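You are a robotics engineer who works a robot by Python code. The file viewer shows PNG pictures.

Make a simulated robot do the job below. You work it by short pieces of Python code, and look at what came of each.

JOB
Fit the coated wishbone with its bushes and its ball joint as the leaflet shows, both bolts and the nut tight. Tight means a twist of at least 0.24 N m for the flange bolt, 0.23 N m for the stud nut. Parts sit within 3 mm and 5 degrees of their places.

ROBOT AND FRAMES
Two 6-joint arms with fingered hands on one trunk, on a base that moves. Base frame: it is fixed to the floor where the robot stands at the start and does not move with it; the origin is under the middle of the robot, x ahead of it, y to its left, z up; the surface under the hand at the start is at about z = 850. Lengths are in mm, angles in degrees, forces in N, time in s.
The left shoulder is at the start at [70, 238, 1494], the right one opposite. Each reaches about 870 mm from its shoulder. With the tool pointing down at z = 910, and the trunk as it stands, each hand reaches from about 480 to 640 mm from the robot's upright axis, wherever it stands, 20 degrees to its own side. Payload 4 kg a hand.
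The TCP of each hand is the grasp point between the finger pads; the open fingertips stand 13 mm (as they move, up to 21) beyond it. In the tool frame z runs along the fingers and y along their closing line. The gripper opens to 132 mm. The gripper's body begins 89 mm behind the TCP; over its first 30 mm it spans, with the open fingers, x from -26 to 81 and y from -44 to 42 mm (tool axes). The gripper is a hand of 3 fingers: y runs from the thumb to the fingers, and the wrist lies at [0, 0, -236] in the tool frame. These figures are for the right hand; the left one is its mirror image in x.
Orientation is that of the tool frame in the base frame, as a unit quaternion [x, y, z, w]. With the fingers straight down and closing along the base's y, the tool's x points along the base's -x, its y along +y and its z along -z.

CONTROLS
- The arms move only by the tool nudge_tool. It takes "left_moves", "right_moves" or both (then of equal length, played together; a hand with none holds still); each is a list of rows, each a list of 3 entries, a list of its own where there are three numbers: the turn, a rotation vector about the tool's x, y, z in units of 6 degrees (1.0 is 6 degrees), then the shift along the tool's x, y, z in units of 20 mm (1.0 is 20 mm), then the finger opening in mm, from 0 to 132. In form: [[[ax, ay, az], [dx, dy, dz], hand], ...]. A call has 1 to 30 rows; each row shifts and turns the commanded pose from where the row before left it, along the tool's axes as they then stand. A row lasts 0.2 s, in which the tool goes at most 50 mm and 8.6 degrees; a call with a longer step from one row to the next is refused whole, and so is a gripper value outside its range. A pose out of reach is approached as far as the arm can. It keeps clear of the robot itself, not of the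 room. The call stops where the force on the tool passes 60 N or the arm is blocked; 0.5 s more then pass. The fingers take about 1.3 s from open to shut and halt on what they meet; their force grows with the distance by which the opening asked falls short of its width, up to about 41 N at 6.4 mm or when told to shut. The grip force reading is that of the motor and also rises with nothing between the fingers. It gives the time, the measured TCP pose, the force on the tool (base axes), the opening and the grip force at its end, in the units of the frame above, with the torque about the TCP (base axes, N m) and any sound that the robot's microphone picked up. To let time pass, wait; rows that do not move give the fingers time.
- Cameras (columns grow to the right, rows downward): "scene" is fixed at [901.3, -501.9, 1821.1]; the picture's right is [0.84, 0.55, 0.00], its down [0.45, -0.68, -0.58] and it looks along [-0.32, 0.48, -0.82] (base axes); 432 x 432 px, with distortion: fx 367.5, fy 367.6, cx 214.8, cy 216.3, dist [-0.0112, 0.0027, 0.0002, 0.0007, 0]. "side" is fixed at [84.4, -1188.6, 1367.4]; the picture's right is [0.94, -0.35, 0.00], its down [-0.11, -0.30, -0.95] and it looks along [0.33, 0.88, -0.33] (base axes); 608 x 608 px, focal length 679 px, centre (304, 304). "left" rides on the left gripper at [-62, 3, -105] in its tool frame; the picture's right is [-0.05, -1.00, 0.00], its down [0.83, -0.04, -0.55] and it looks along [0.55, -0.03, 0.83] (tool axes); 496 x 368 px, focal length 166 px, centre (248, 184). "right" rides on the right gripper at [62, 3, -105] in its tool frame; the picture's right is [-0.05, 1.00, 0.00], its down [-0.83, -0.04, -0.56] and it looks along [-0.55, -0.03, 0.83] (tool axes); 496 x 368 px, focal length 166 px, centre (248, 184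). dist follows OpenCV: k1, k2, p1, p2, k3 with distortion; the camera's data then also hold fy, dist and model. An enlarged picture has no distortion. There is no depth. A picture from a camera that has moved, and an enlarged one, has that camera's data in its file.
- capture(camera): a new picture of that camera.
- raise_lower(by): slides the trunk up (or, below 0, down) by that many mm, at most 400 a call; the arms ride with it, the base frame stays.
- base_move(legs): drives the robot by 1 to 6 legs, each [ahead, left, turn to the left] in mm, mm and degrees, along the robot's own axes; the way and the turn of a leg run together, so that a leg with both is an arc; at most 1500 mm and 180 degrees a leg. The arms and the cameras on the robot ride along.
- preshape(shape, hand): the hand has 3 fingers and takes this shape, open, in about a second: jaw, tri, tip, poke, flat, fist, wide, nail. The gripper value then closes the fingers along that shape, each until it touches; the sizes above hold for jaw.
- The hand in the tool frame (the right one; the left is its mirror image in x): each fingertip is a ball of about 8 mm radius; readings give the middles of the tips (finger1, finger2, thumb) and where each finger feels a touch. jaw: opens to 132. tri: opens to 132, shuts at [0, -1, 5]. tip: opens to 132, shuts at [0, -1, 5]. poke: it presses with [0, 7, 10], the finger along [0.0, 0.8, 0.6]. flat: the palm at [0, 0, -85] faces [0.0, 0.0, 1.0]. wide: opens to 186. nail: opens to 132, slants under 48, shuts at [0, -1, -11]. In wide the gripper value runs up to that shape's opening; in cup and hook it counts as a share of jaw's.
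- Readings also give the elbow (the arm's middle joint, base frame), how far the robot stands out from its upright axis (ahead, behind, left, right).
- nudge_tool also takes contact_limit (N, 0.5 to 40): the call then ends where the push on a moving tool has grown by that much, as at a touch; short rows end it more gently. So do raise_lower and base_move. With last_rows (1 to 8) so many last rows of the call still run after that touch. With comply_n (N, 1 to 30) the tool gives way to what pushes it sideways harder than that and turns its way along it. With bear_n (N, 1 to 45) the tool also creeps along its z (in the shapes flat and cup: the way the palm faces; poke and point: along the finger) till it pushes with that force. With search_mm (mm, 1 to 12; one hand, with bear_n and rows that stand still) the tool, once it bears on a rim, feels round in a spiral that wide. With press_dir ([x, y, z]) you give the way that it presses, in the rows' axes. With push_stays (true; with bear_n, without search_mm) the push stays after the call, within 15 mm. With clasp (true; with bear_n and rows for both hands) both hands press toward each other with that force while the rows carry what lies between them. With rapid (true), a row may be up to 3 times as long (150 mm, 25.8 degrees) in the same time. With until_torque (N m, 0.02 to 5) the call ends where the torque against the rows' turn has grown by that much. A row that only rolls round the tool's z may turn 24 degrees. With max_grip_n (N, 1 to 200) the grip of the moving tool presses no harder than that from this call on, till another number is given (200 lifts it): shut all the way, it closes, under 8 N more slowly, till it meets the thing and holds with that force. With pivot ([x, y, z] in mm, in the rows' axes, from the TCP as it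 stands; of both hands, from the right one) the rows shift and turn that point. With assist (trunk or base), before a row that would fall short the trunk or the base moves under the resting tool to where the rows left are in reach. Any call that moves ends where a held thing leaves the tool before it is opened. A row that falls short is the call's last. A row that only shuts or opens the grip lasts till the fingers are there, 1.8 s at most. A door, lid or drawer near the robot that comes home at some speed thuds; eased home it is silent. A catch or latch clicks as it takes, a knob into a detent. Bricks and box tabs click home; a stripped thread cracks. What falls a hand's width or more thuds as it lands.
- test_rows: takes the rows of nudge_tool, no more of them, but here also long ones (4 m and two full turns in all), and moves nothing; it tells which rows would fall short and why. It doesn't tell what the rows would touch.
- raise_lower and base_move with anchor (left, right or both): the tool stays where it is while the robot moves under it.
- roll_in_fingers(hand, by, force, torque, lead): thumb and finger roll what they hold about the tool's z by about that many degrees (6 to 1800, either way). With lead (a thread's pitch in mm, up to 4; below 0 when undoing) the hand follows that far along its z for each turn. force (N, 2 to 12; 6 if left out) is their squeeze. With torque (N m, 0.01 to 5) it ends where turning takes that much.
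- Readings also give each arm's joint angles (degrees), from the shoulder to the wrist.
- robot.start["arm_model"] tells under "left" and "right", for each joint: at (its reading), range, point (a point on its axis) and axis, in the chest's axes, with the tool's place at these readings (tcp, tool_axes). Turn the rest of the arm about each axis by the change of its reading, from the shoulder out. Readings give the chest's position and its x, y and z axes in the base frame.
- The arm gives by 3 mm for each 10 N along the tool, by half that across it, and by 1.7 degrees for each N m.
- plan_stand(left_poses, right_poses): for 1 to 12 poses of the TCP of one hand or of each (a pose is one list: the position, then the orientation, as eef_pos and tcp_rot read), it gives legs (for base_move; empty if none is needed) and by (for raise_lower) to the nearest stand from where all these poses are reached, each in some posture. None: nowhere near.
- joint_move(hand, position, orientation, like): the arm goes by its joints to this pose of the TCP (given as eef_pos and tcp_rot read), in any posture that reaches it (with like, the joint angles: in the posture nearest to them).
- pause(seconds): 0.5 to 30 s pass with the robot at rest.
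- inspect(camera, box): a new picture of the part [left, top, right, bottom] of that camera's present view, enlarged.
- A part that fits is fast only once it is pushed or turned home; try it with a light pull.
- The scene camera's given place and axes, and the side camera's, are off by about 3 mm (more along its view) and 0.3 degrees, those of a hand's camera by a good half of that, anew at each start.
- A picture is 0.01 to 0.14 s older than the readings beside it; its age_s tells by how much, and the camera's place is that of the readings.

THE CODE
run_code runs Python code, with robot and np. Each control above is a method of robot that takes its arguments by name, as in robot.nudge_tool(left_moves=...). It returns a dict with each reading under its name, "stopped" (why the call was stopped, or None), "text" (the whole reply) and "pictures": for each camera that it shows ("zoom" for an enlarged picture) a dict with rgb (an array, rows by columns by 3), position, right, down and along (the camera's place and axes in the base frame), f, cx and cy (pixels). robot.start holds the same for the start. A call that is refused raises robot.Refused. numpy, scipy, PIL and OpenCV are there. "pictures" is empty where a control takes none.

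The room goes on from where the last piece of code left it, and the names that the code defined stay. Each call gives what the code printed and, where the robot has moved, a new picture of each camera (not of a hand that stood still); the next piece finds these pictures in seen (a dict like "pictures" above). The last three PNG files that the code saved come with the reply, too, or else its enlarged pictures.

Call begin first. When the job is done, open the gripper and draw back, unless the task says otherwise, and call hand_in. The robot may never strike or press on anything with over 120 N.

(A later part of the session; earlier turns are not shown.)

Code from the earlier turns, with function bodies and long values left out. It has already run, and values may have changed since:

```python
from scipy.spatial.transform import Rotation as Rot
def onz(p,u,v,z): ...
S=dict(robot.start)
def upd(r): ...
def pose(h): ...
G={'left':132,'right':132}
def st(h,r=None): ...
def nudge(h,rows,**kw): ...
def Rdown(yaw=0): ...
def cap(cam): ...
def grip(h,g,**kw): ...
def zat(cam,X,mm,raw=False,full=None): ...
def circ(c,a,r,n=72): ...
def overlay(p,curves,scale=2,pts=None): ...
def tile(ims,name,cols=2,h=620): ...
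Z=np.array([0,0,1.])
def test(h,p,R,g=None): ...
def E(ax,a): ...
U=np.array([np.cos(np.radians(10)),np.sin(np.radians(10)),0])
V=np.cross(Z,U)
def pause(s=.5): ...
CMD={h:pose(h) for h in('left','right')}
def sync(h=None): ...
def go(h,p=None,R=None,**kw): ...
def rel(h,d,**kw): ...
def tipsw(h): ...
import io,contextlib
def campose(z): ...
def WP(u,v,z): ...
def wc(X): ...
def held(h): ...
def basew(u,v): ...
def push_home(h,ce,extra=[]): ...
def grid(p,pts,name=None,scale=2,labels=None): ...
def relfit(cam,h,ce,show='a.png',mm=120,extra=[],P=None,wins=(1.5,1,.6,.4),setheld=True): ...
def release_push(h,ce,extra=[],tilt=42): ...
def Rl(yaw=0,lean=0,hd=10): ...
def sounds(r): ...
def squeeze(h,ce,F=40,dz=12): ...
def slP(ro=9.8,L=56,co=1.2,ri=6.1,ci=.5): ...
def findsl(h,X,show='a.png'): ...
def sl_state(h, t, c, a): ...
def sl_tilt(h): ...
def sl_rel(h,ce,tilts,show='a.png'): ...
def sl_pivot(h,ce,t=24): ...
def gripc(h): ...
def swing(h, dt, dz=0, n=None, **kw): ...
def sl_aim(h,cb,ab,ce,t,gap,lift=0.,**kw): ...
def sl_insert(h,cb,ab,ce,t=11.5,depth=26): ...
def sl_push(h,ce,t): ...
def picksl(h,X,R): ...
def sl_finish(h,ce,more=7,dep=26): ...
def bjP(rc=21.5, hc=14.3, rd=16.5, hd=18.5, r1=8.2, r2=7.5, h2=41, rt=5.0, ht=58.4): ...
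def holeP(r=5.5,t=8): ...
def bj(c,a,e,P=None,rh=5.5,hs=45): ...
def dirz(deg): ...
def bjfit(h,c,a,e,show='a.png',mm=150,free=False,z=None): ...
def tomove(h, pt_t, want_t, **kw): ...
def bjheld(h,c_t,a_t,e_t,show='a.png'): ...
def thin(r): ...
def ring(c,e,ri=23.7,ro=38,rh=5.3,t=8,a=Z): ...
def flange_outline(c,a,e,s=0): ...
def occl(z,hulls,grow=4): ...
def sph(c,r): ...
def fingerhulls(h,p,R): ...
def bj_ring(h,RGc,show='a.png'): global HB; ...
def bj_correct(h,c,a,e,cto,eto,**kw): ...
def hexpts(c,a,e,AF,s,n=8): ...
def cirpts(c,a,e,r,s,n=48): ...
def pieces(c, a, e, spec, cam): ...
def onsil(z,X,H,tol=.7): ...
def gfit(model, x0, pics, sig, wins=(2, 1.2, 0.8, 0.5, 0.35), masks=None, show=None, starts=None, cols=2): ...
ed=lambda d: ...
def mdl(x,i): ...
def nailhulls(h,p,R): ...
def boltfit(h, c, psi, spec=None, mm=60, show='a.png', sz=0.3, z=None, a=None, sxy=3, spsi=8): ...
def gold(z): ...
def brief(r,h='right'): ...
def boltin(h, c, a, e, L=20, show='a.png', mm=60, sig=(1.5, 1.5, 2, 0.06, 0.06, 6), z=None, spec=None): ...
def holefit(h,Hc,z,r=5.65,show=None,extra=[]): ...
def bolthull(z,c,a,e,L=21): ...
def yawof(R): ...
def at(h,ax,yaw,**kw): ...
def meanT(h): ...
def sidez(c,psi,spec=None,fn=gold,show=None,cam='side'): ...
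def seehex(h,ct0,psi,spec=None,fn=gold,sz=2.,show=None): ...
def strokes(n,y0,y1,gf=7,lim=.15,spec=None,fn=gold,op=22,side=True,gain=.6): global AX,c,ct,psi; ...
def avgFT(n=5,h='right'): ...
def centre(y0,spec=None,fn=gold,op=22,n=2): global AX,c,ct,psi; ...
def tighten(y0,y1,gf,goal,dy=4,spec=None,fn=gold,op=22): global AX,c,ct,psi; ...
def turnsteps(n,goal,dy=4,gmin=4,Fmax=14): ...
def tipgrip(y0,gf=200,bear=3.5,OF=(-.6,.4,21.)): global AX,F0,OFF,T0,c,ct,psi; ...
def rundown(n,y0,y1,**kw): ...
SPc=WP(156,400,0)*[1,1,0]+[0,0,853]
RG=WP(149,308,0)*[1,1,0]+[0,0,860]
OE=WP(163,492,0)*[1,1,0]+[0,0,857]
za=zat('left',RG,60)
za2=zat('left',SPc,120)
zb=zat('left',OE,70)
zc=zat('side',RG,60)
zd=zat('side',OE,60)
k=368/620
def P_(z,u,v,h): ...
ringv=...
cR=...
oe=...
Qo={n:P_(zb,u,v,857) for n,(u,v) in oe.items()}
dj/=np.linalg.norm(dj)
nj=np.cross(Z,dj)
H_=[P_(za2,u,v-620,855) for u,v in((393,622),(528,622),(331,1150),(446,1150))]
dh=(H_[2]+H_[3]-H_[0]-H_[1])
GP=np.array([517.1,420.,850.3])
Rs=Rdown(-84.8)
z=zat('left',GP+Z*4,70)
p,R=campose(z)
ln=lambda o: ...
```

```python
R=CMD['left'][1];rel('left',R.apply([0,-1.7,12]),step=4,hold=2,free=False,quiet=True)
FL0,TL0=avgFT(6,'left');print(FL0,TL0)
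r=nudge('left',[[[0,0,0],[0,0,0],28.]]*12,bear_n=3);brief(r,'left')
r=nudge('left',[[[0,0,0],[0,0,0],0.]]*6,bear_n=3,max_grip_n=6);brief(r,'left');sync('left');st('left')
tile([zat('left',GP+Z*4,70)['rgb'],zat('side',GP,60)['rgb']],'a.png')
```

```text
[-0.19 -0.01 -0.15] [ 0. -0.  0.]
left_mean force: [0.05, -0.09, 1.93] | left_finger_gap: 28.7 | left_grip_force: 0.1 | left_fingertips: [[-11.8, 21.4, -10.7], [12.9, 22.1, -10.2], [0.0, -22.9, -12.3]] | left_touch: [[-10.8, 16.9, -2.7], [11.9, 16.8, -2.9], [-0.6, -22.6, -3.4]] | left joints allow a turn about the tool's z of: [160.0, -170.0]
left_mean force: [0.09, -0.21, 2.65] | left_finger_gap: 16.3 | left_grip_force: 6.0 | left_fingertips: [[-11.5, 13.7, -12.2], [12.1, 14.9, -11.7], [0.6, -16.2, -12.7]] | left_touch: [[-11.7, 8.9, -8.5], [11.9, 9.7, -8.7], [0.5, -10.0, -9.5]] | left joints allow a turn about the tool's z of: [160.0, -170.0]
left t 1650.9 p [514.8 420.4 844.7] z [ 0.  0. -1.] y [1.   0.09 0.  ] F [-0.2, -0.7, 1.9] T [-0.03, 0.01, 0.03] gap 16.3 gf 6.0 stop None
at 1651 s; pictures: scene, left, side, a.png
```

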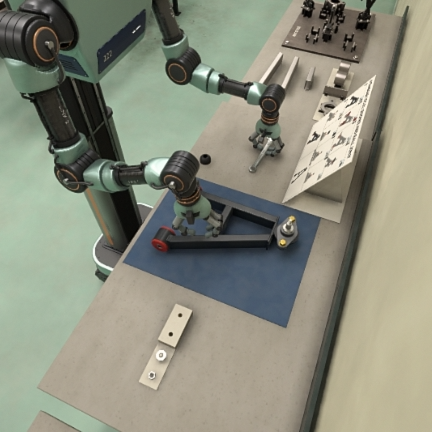

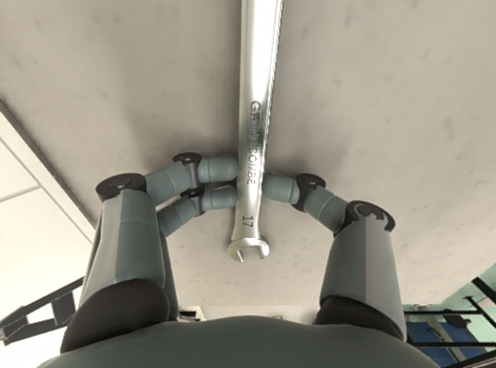

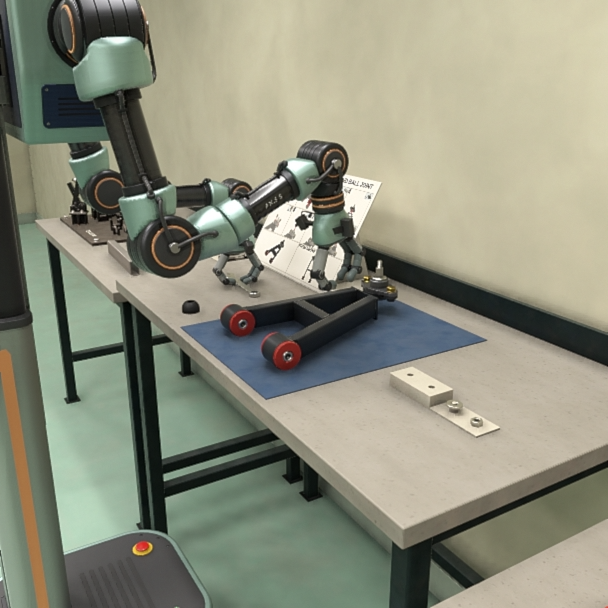

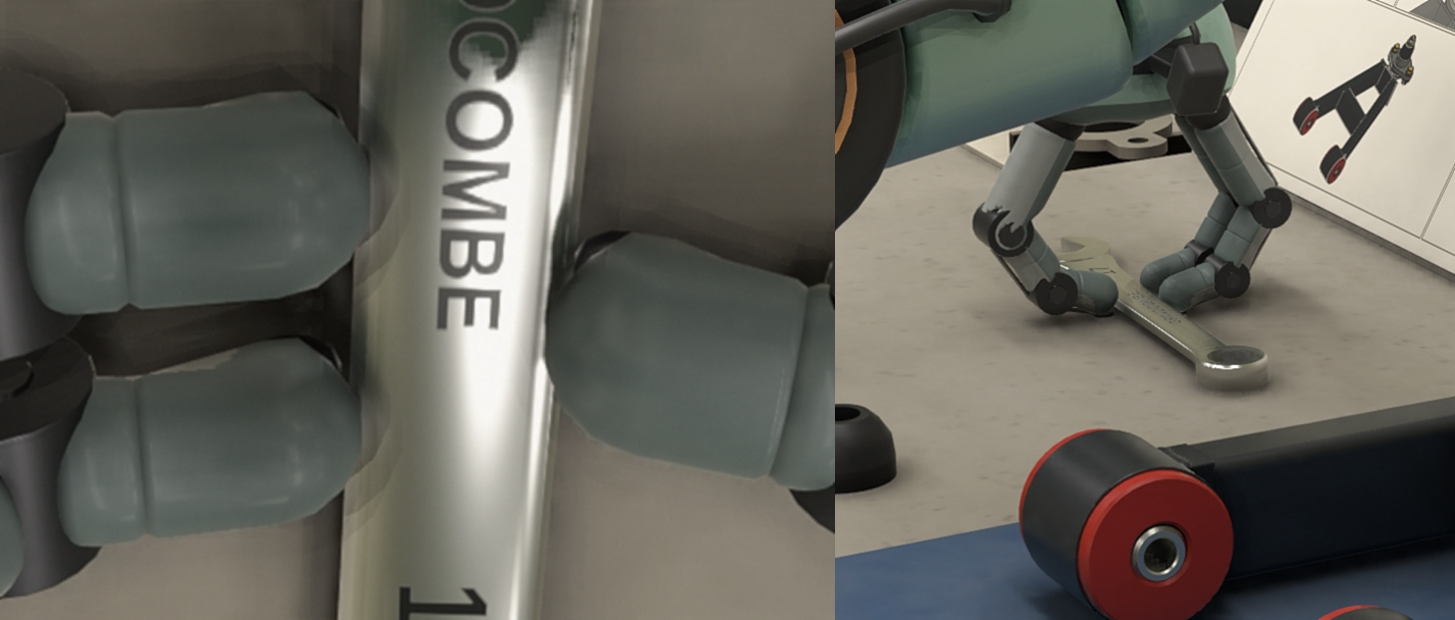

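```python
nudge('left',[[[0,0,0],[0,0,0],0.]]*3,max_grip_n=10)
rel('left',Z*7,step=2,hold=2,free=False,quiet=True)
ims=[]
for k in range(3):
    F,T=avgFT(6,'left');print(S['clock'],(F-FL0).round(2),(T-TL0).round(3),S['left_finger_gap'],S['left_grip_force'],S['left_fingertips'],S.get('left_touch'))
    p,R=pose('left');ims+=[zat('left',p+R.apply([76,0,-6]),70)['rgb'],zat('side',GP,60)['rgb']]
    if k<2: pause(5)
tile([ims[0],ims[1],ims[4],ims[5]],'a.png')
```

```text
1656.3 [ 0.13  0.04 -0.73] [-0.01 -0.01 -0.  ] 10.9 9.9 [[-12.6, 13.6, -11.1], [11.9, 12.8, -11.4], [0.2, -15.8, -12.4]] [[-11.7, 8.1, -3.8], [15.7, 7.3, -3.9], [2.2, -10.3, -4.8]]
1664.3 [ 0.18  0.03 -1.08] [-0.02 -0.01 -0.01] 10.7 9.8 [[-12.6, 13.6, -11.1], [11.9, 12.8, -11.4], [0.2, -15.8, -12.4]] [[-13.1, 9.1, -4.1], [15.5, 7.9, -4.0], [2.0, -9.8, -5.1]]
1672.4 [ 0.13  0.12 -0.7 ] [-0.04 -0.01  0.  ] 10.4 10.1 [[-12.6, 13.6, -11.1], [11.9, 12.8, -11.4], [0.2, -15.8, -12.4]] [[-13.4, 8.0, -4.1], [15.6, 8.1, -4.2], [1.3, -10.6, -4.7]]
at 1672 s; pictures: scene, left, side, a.png
```

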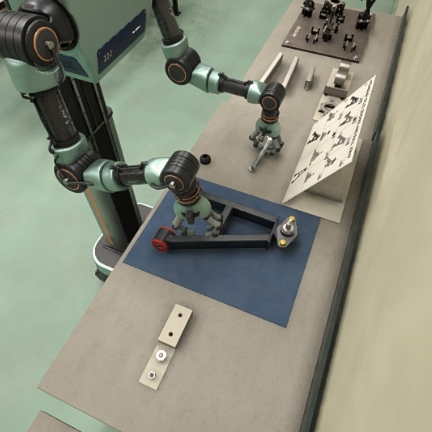

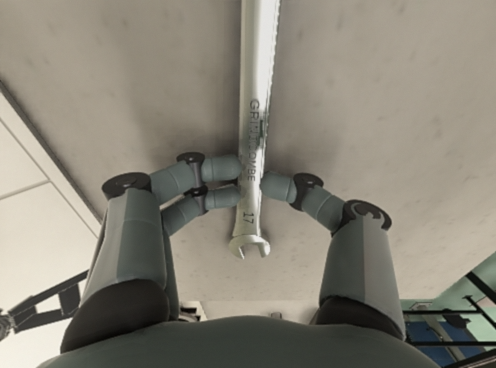

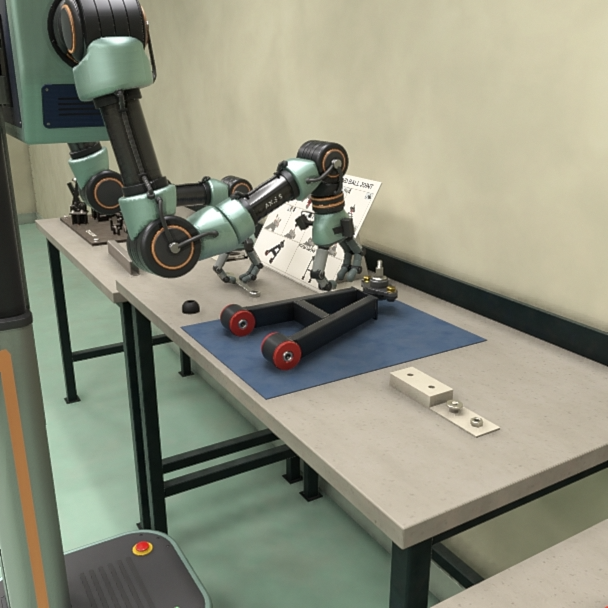

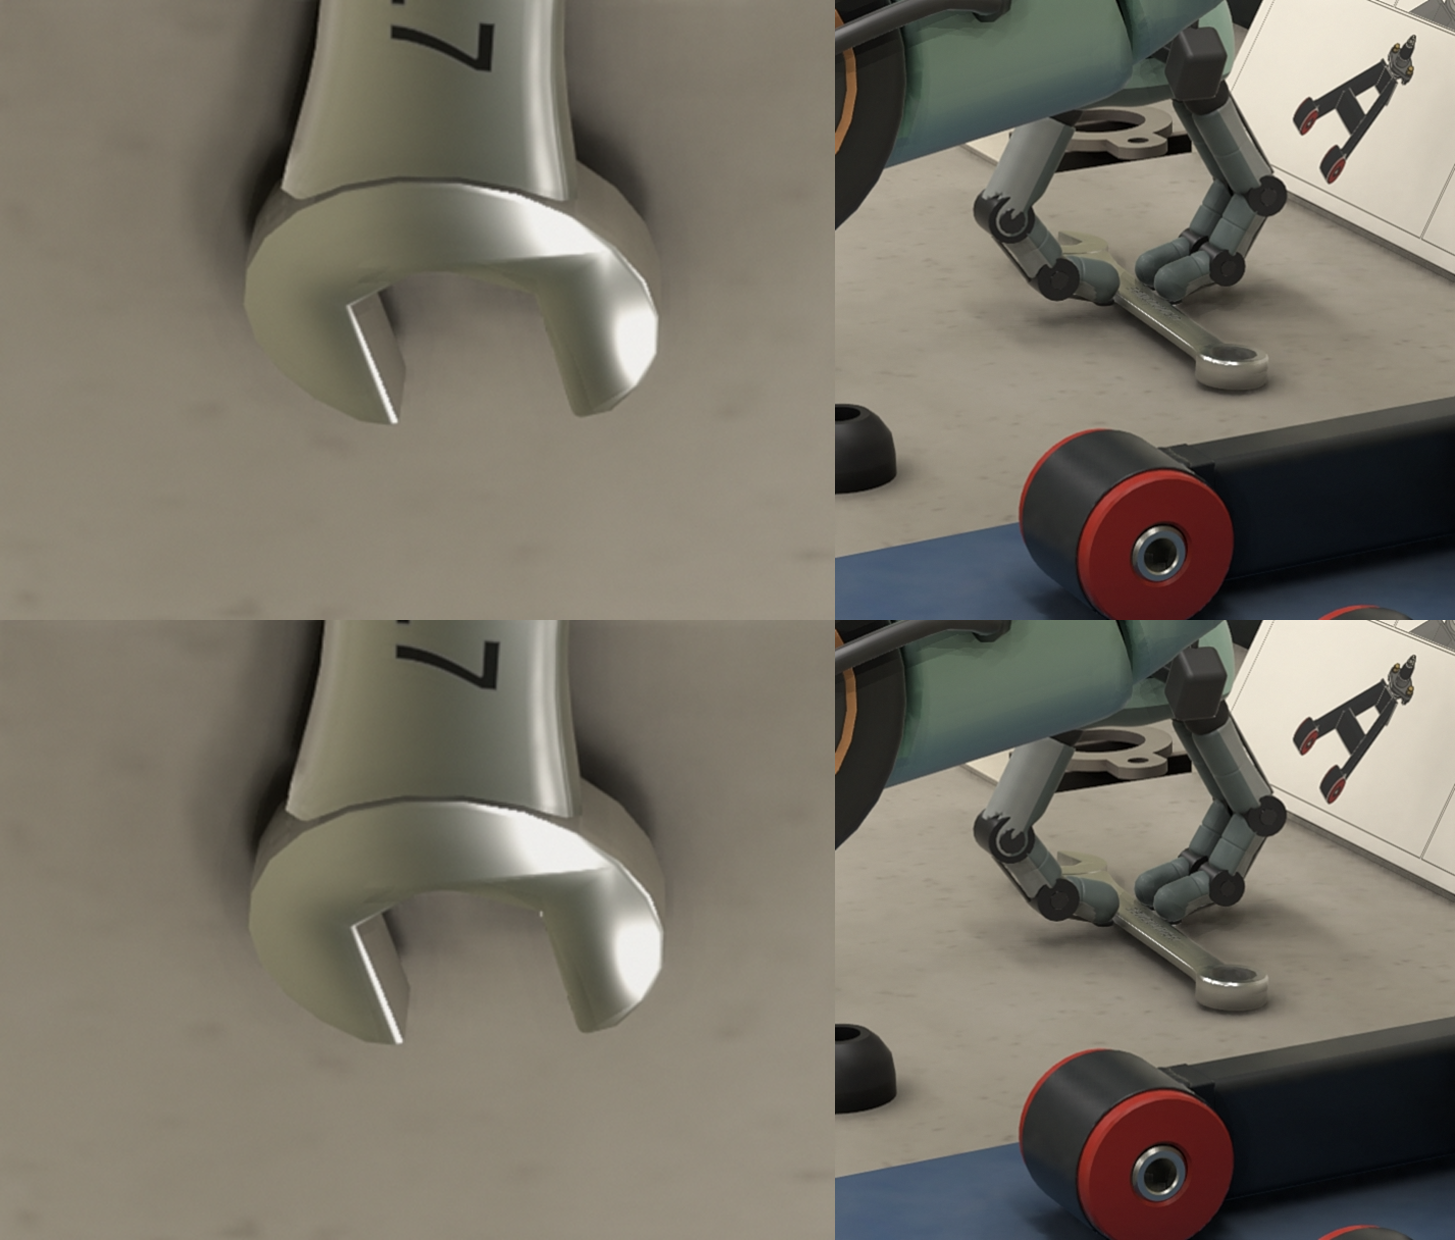

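```python
r=rel('left',-Z*6,step=1.5,contact_limit=2.5,free=False,quiet=True)
nudge('left',[[[0,0,0],[0,0,0],0.]]*2,max_grip_n=4);grip('left',30);sync('left')
rel('left',Z*30,step=8,quiet=True)
go('left',np.array([526.3,312.4,850.3])+Z*40+ed(95)*25,Rs,g=42,hold=2,quiet=True)
za=zat('left',[526.3,312.4,859],70)
go('left',WP(150,150,0)*[1,1,0]+[0,0,960],Rs,step=30,hold=2,quiet=True) if test('left',WP(150,150,0)*[1,1,0]+[0,0,960],Rs)[0] else print('no reach')
zr=zat('right',WP(150,95,20),200)
tile([za['rgb'],zat('side',[526.3,312.4,859],60)['rgb'],zat('scene',WP(150,150,0),350)['rgb'],zat('side',WP(150,150,0),300)['rgb']],'a.png')
```

```text
Traceback (most recent call last):
  File "code156", line 4, in <module>
    go('left',np.array([526.3,312.4,850.3])+Z*40+ed(95)*25,Rs,g=42,hold=2,quiet=True)
    ~~^^^^^^^^^^^^^^^^^^^^^^^^^^^^^^^^^^^^^^^^^^^^^^^^^^^^^^^^^^^^^^^^^^^^^^^^^^^^^^^
  File "code22", line 29, in go
    if not ok: raise Exception(t)
               ^^^^^^^^^^^^^^^^^^
Exception: left hand would fall short: row 3 (row 3: the arm would meet the robot's body; short by 24.0 mm and 0.0 degrees; no clear posture reaches the last pose from here; it does with the base -71.0 mm ahead and -71.0 to the left; it does with the tool turned by [-1.0, 15.0, 0.0] degrees about the base axes; with assist the robot looks for a place from which the rows are in reach)
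at 1677 s; pictures: scene, left, side
```

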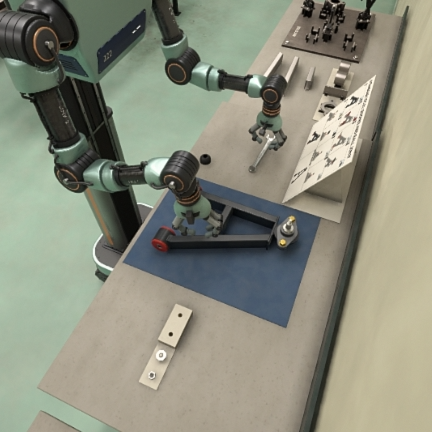

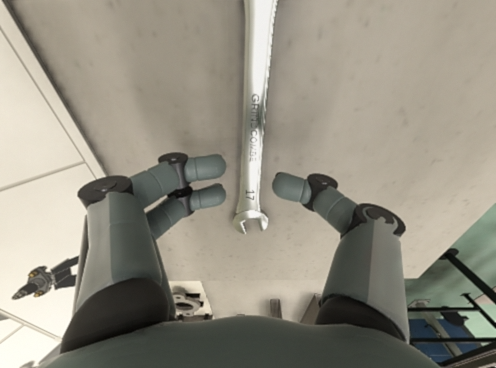

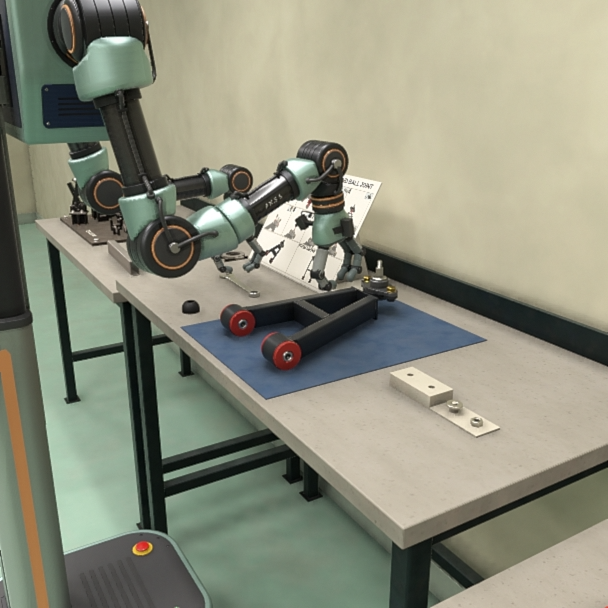

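```python
go('left',CMD['left'][0]*[1,1,0]+[0,0,965],step=20,quiet=True,g=42)
basew(-330,-60);print(wc(pose('left')[0]))
go('left',WP(150,150,0)*[1,1,0]+[0,0,965],Rs,hold=2,quiet=True);w1=zat('left',WP(150,97,20),130)
go('left',WP(150,230,0)*[1,1,0]+[0,0,965],Rs,hold=2,quiet=True) 
go('left',np.array([526.3,312.4,850.3])+Z*45+ed(95)*15,Rs,hold=2,quiet=True);za=zat('left',[526.3,312.4,859],70)
ln=lambda v,z:np.array([WP(u,v,z) for u in np.arange(90,220,3.)])
tile([overlay(w1,[ln(87,21),ln(107,21),[WP(150,97,21)]]),overlay(za,[circ(np.array([526.3,312.4,859]),Z,14.2,36)]),zat('side',[526.3,312.4,859],60)['rgb'],overlay(zat('side',WP(150,97,20),60),[ln(87,21),ln(107,21)])],'a.png')
```

```text
base [117.4, -127.9, 9.4] None [121.6, -127.9, 1425.3]
[153.81 170.89  82.4 ]
at 1685 s; pictures: scene, right, left, side, a.png
```

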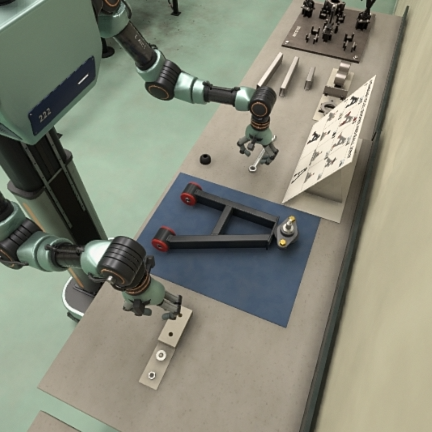

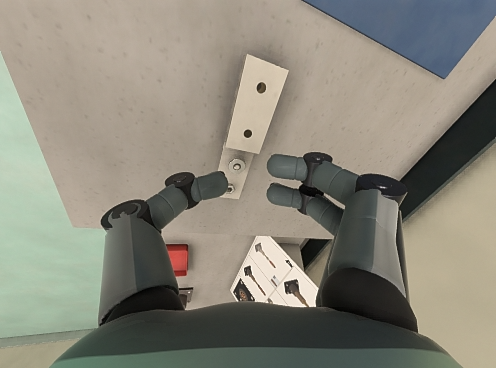

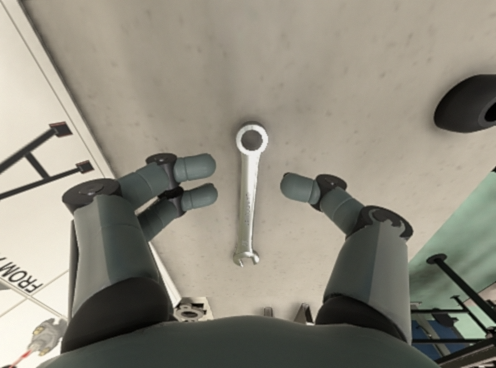

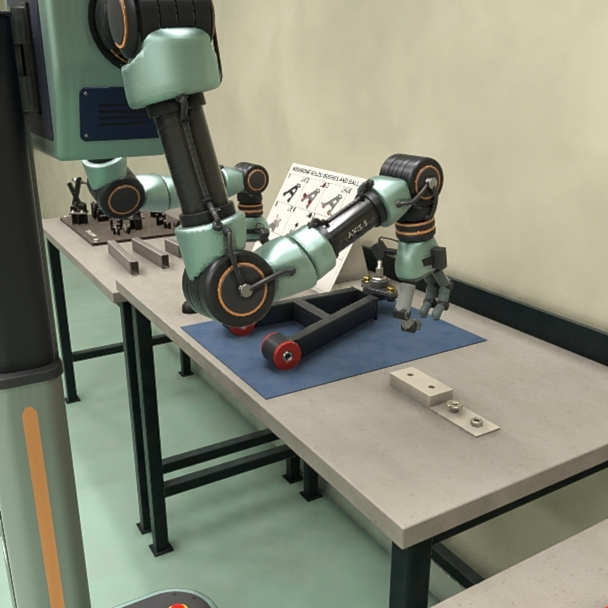

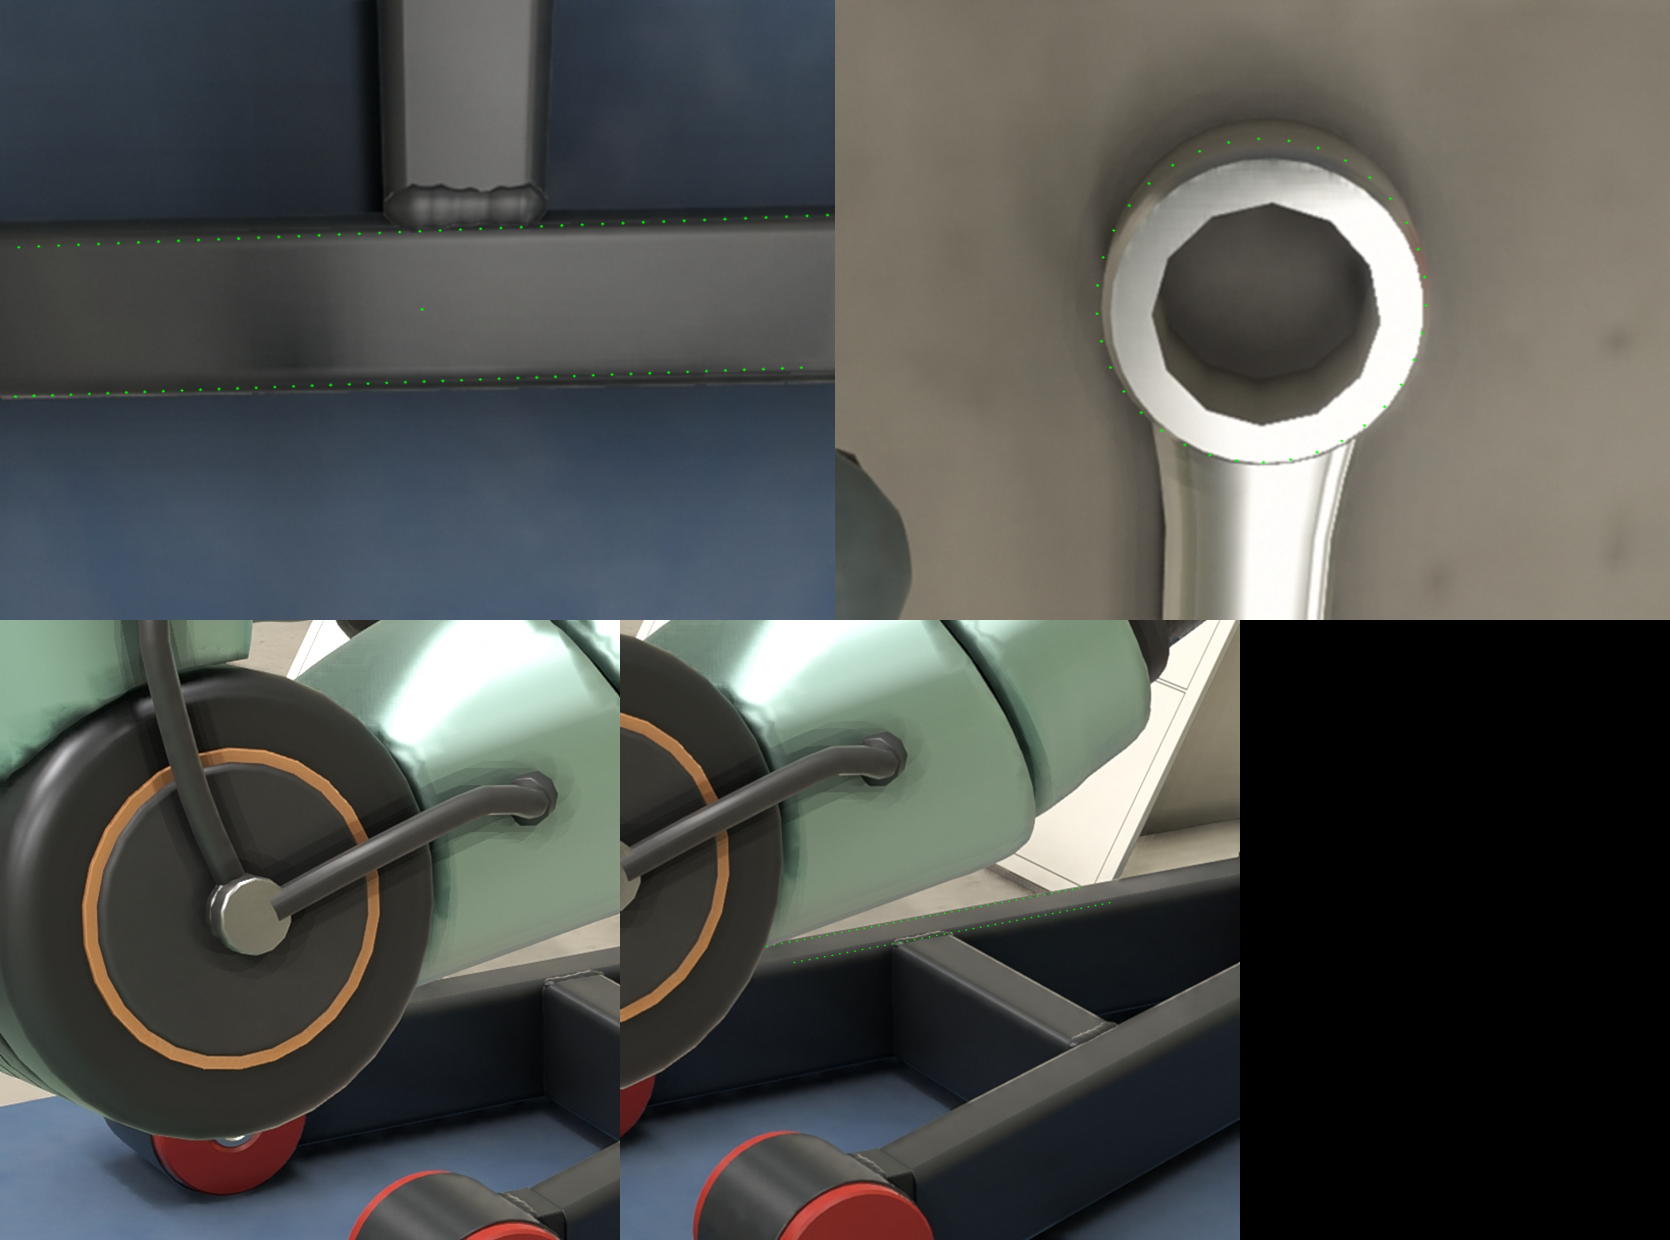

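```python
def ringfit(c,show='a.png',h='left',a=None):
    z=zat(h,c,70);p,R=campose(z);a=Z if a is None else a
    with contextlib.redirect_stdout(io.StringIO()) as o:
        x=gfit(lambda x,i:(x[:3],a,U,[('c',9.8,-.01,0)]),c,[z],[3,3,.3],wins=(1.8,1.1,.7),masks=[occl(z,nailhulls(h,p,R),2)],starts=[np.r_[i,j,0] for i,j in((0,0),(1.2,0),(-1.2,0),(0,1.2),(0,-1.2))],show=show)
    ct=R.inv().apply(x-p);print('ring',x,'tool',ct,o.getvalue().strip());return x,ct
rc,ct=ringfit(np.array([526.3,313.3,859.5]),None)
tomove('left',ct,[0,1.25,3],hold=2,step=10)
rc,ct=ringfit(rc,None)
tomove('left',ct,[0,1.25,-8],hold=2,step=4)
FL0,TL0=avgFT(6,'left')
r=nudge('left',[[[0,0,0],[0,0,0],40.]]*12,bear_n=3);brief(r,'left')
r=nudge('left',[[[0,0,0],[0,0,0],0.]]*6,bear_n=3,max_grip_n=7);brief(r,'left');sync('left');st('left')
rc,ct=ringfit(rc)
```

```text
ring [525.7  313.15 859.17] tool [-13.35  -2.49  35.97] score 0.58 [(0.2, 100)]
ring [524.28 313.67 858.78] tool [-0.38  1.13  2.66] score 0.62 [(0.17, 100)]
left_mean force: [0.67, 0.09, 1.95] | left_finger_gap: 40.4 | left_grip_force: 0.1 | left_fingertips: [[-11.7, 28.3, -10.5], [12.2, 27.8, -11.3], [0.1, -29.3, -12.2]] | left_touch: [[-11.6, 24.0, -2.0], [11.6, 24.3, -2.5], -] | left joints allow a turn about the tool's z of: [160.0, -180.0]
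left_mean force: [0.06, 0.18, 2.83] | left_finger_gap: 19.0 | left_grip_force: 7.4 | left_fingertips: [[-11.1, 15.7, -10.8], [12.5, 16.2, -11.1], [0.3, -20.7, -12.3]] | left_touch: [[-7.5, 12.1, -6.0], [9.5, 10.4, -8.7], [-0.3, -14.8, -10.5]] | left joints allow a turn about the tool's z of: [160.0, -180.0]
left t 1694.8 p [522.1 313.4 846. ] z [ 0. -0. -1.] y [1.  0.1 0. ] F [-0.1, 0.3, 2.8] T [0.02, 0.01, 0.01] gap 19.0 gf 7.4 stop None
ring [522.06 314.36 858.78] tool [  2.21  -1.71 -12.74] score 0.86 [(0.08, 96)]
at 1695 s; pictures: scene, left, side, a.png
```

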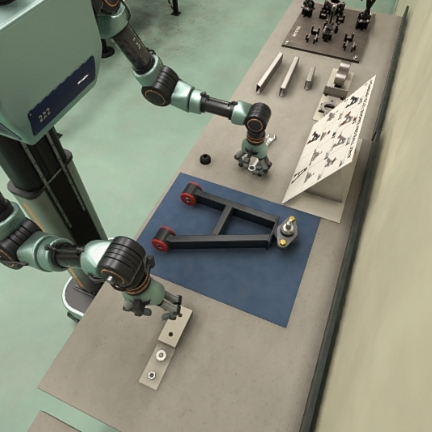

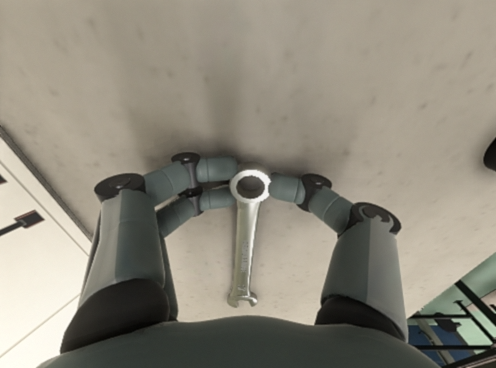

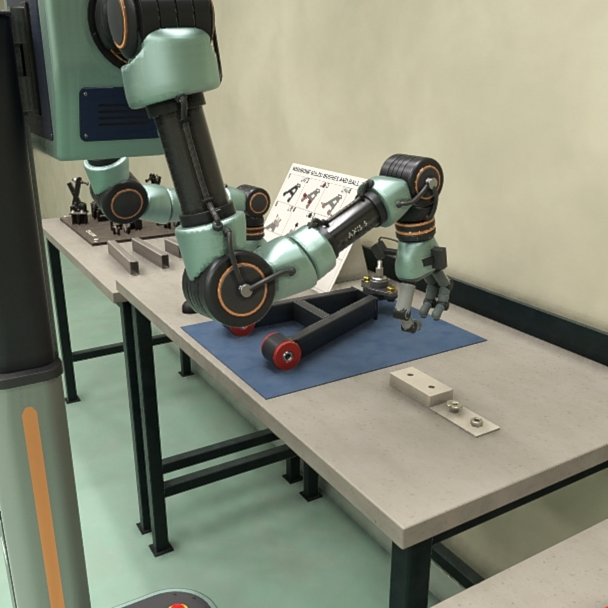

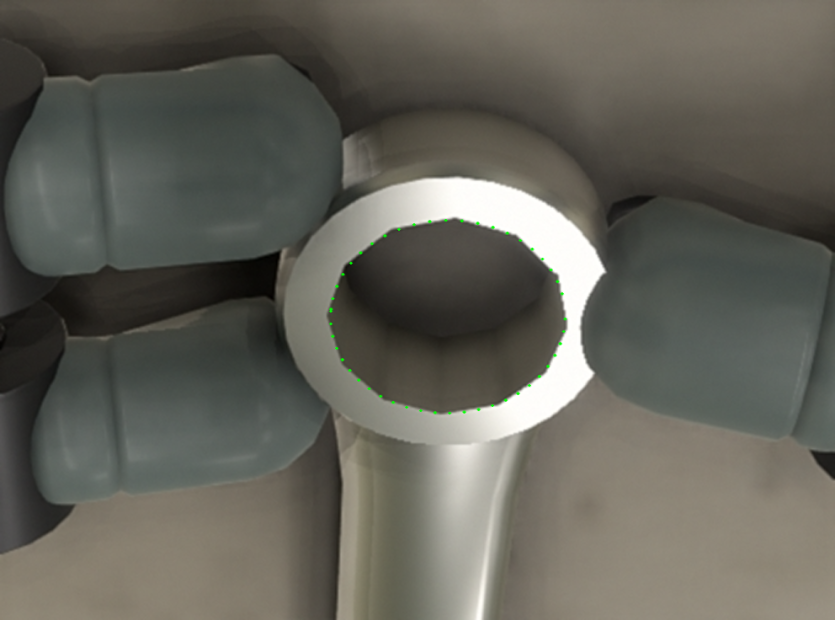

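```python
grip('left',42);sync('left');rel('left',Z*60,step=15,quiet=True)
upd(robot.preshape(shape='tip',hand='left'));G['left']=132;grip('left',50);pause();th=np.array(S['left_fingertips'][2]);print(th)
JC=np.array([503.,497.,857.])
print(test('left',JC+Z*40-Rs.apply([th[0],th[1],0]),Rs))
go('left',JC+Z*45-Rs.apply([th[0],th[1],0]),Rs,step=25,hold=2)
z=zat('left',JC,90);p,R=campose(z)
tile([overlay(z,[[JC],[tipsw('left')[2]*[1,1,0]+[0,0,857]]])],'a.png')
```

```text
[ -0.1 -35.2   3.4]
(True, 'every row is in reach')
left t 1703.5 p [537.8 500.6 899.8] z [ 0.   -0.01 -1.  ] y [1.   0.09 0.  ] F [-0.2, 0.8, 0.3] T [0.04, 0.0, 0.03] gap 50.4 gf 0.0 stop None
   err [-0.25  0.31 -2.2 ] 0.44
at 1704 s; pictures: scene, left, side, a.png
```

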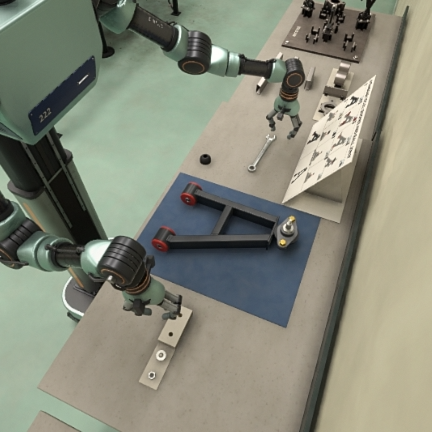

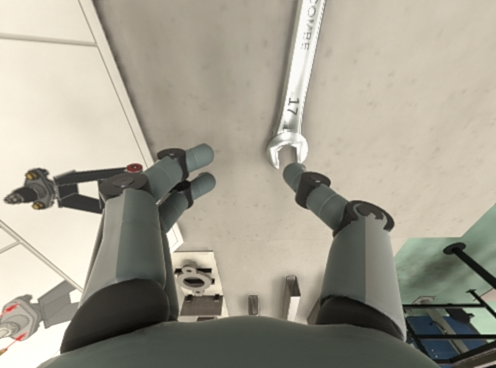

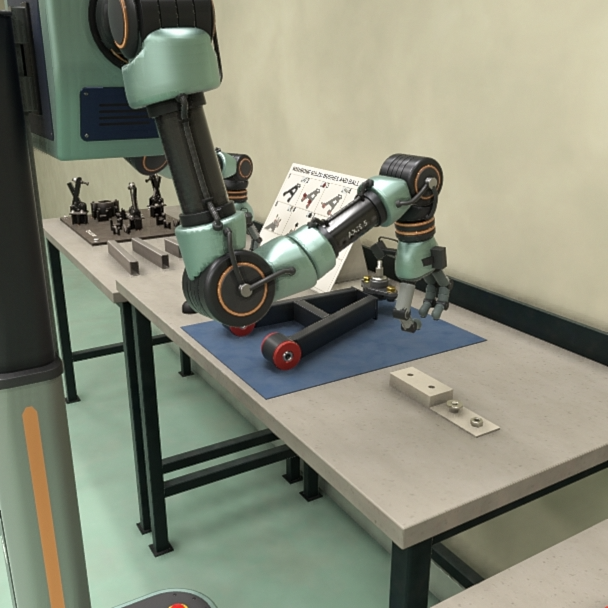

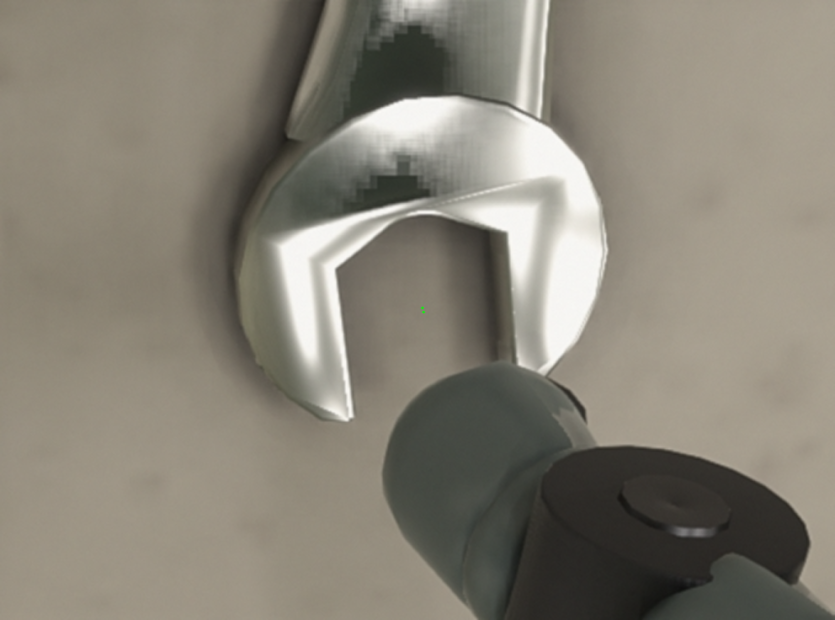

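```python
rel('left',-Z*20,step=8,free=False,quiet=True,hold=2)
r=rel('left',-Z*18,step=1.2,contact_limit=2.5,free=False)
r=nudge('left',[[[0,0,0],[0,0,0],50.]]*6,bear_n=2);brief(r,'left');sync('left');st('left')
p,R=pose('left');print([None if t is None else p+R.apply(t) for t in S['left_touch']])
tile([zat('left',JC,90)['rgb'],zat('scene',JC,60)['rgb']],'a.png')
```

```text
left t 1708.9 p [540.1 500.6 864.2] z [ 0. -0. -1.] y [1.   0.09 0.  ] F [-0.2, -0.4, 0.4] T [-0.01, 0.04, 0.01] gap 50.0 gf 0.0 stop stopped in row 15 (left hand): the force on the tool changed by as much as was asked; the commanded pose now lies on the row's line, as far along as the tool got
   err [2.08 0.27 0.46] 0.38
left_mean force: [0.13, -0.5, 2.2] | left_finger_gap: 50.0 | left_grip_force: 0.0 | left_fingertips: [[-12.3, 33.0, 6.0], [11.6, 33.0, 5.0], [-0.5, -33.9, 4.5]] | left_touch: [[-10.5, 33.4, 14.8], [13.1, 32.8, 14.2], [-1.1, -33.7, 7.7]] | left joints allow a turn about the tool's z of: [130.0, -200.0]
left t 1710.2 p [539.9 500.8 864. ] z [ 0. -0. -1.] y [1.   0.09 0.  ] F [-0.1, 0.1, 2.4] T [0.0, -0.08, -0.03] gap 50.0 gf 0.0 stop None
[array([574.15, 493.16, 849.38]), array([571.51, 516.62, 849.88]), array([506.45, 496.77, 856.17])]
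at 1710 s; pictures: scene, left, side, a.png
```

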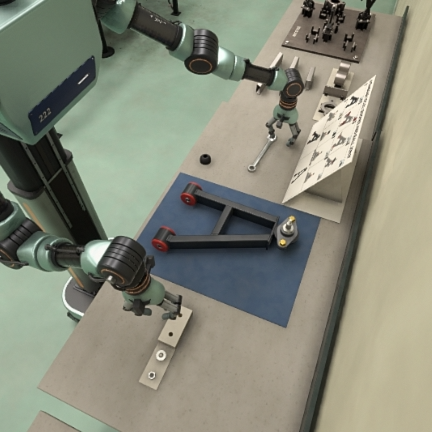

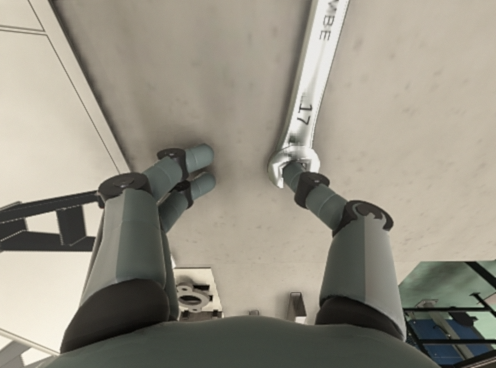

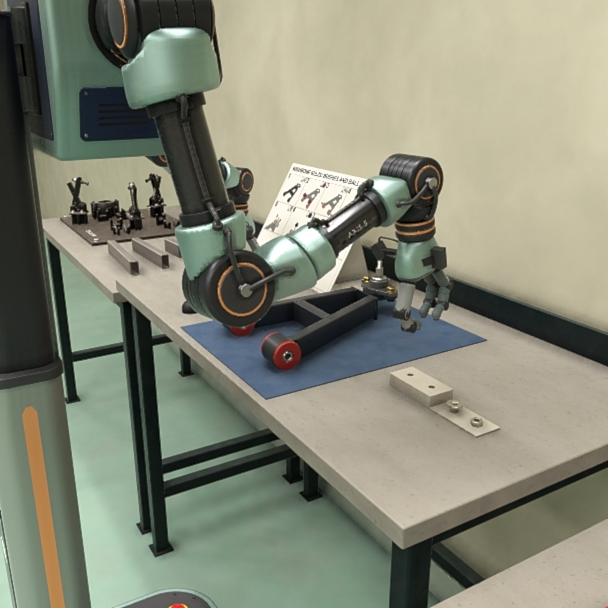

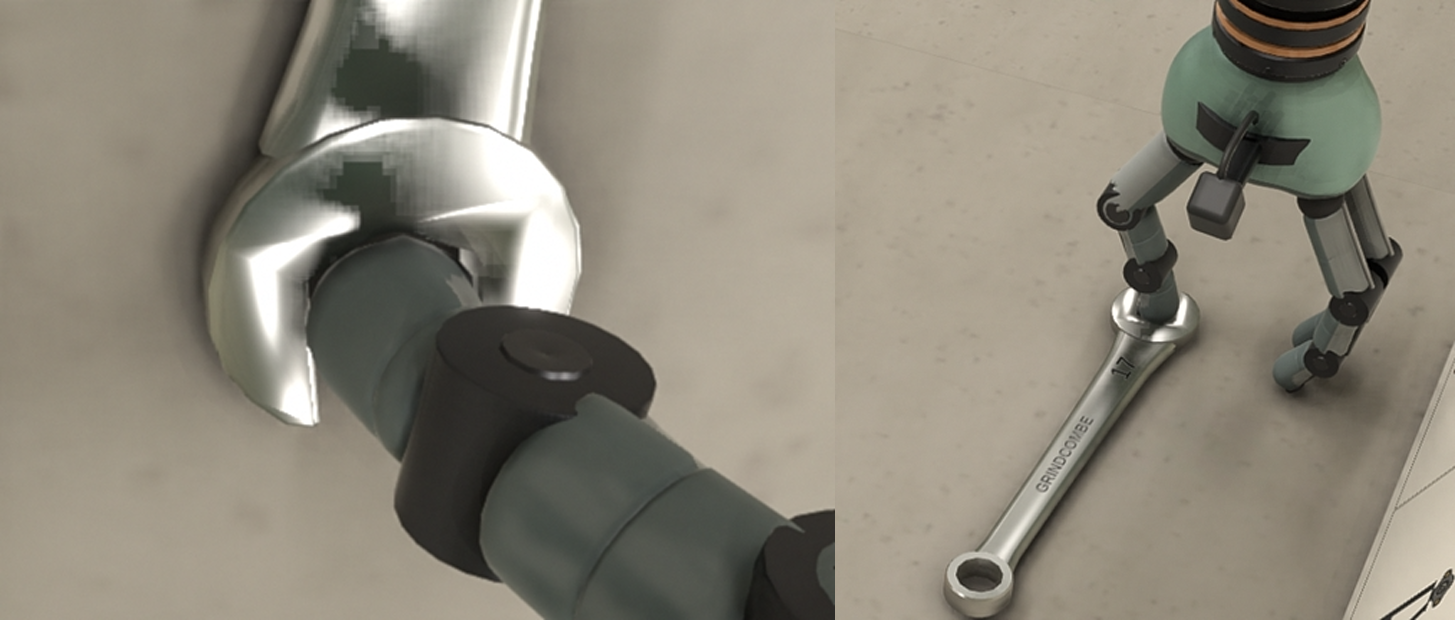

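```python
rel('left',Z*60,step=10,quiet=True)
go('left',rc*[1,1,0]+[0,0,915],Rs,step=25,quiet=True)
upd(robot.preshape(shape='nail',hand='left'));G['left']=132;grip('left',40)
go('left',rc+Z*10,Rs,step=15,hold=2,quiet=True)
rc,ct=ringfit(rc,None)
tomove('left',ct,[0.5,0.5,-8],hold=2,step=4)
FL0,TL0=avgFT(6,'left')
r=nudge('left',[[[0,0,0],[0,0,0],40.]]*12,bear_n=3)
r=nudge('left',[[[0,0,0],[0,0,0],0.]]*6,bear_n=3,max_grip_n=7);brief(r,'left');sync('left');st('left')
rc,ct=ringfit(rc,None)
# tilt about the far end of the spanner, which stays on the table
dS=CMD['left'][1].apply([1,0,0]);dS[2]=0;dS/=np.linalg.norm(dS);PV=rc*[1,1,0]+dS*197+[0,0,850.3];p0,R0=CMD['left']
def tilted(a,d=np.zeros(3),yaw=0):
    Q=E('z',yaw)*Rot.from_rotvec(np.cross(Z,dS)*np.radians(a));return PV+d+Q.apply(p0-PV),Q*R0
print(tilted(4)[0]-p0)
go('left',*tilted(4),step=3,free=False,hold=2);F,T=avgFT(6,'left');print(F-FL0,T-TL0);brief(S,'left')
pause(4);brief(S,'left')
tile([cap('left')['rgb'],zat('scene',SPc,200)['rgb']],'a.png')
```

```text
ring [520.72 314.29 858.67] tool [ 0.01 -1.54 10.05] score 0.82 [(0.09, 100)]
left_mean force: [0.3, 0.11, 2.61] | left_finger_gap: 19.3 | left_grip_force: 7.3 | left_fingertips: [[-12.1, 16.1, -10.9], [12.2, 16.0, -10.6], [0.4, -20.9, -12.3]] | left_touch: [[-9.2, 12.1, -6.6], [8.0, 11.7, -6.9], [-0.4, -14.5, -12.4]] | left joints allow a turn about the tool's z of: [160.0, -180.0]
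left t 1728.3 p [518.2 311.4 846.9] z [-0.  0. -1.] y [ 1.    0.09 -0.  ] F [0.6, -0.3, 2.0] T [0.0, -0.01, -0.02] gap 19.3 gf 7.3 stop None
ring [518.38 315.16 858.75] tool [  2.09  -1.96 -12.45] score 0.8 [(0.06, 94)]
[-0.02  0.25 14.01]
left t 1730.0 p [520.1 313.5 860.1] z [ 0.   -0.07 -1.  ] y [ 0.99  0.1  -0.  ] F [0.1, 1.2, -0.5] T [0.04, -0.02, 0.02] gap 17.8 gf 6.7 stop None
   err [ 1.92  1.85 -0.81] 0.6
[ 0.02  0.14 -0.63] [ 0.01 -0.02 -0.01]
left_mean force: [0.04, 0.17, -0.9] | left_finger_gap: 18.2 | left_grip_force: 7.0 | left_fingertips: [[-11.6, 15.0, -11.1], [11.9, 16.1, -10.4], [0.4, -20.9, -12.3]] | left_touch: [[-6.8, 10.3, -6.2], [7.7, 11.1, -7.0], [-0.2, -13.7, -12.0]]
left_mean force: [0.11, -0.02, -0.75] | left_finger_gap: 18.2 | left_grip_force: 6.7 | left_fingertips: [[-11.6, 15.0, -11.1], [11.9, 16.1, -10.4], [0.4, -20.9, -12.3]] | left_touch: [[-7.8, 9.9, -5.6], [7.0, 11.5, -7.1], [-0.3, -13.6, -11.4]]
at 1737 s; pictures: scene, left, side, a.png
```

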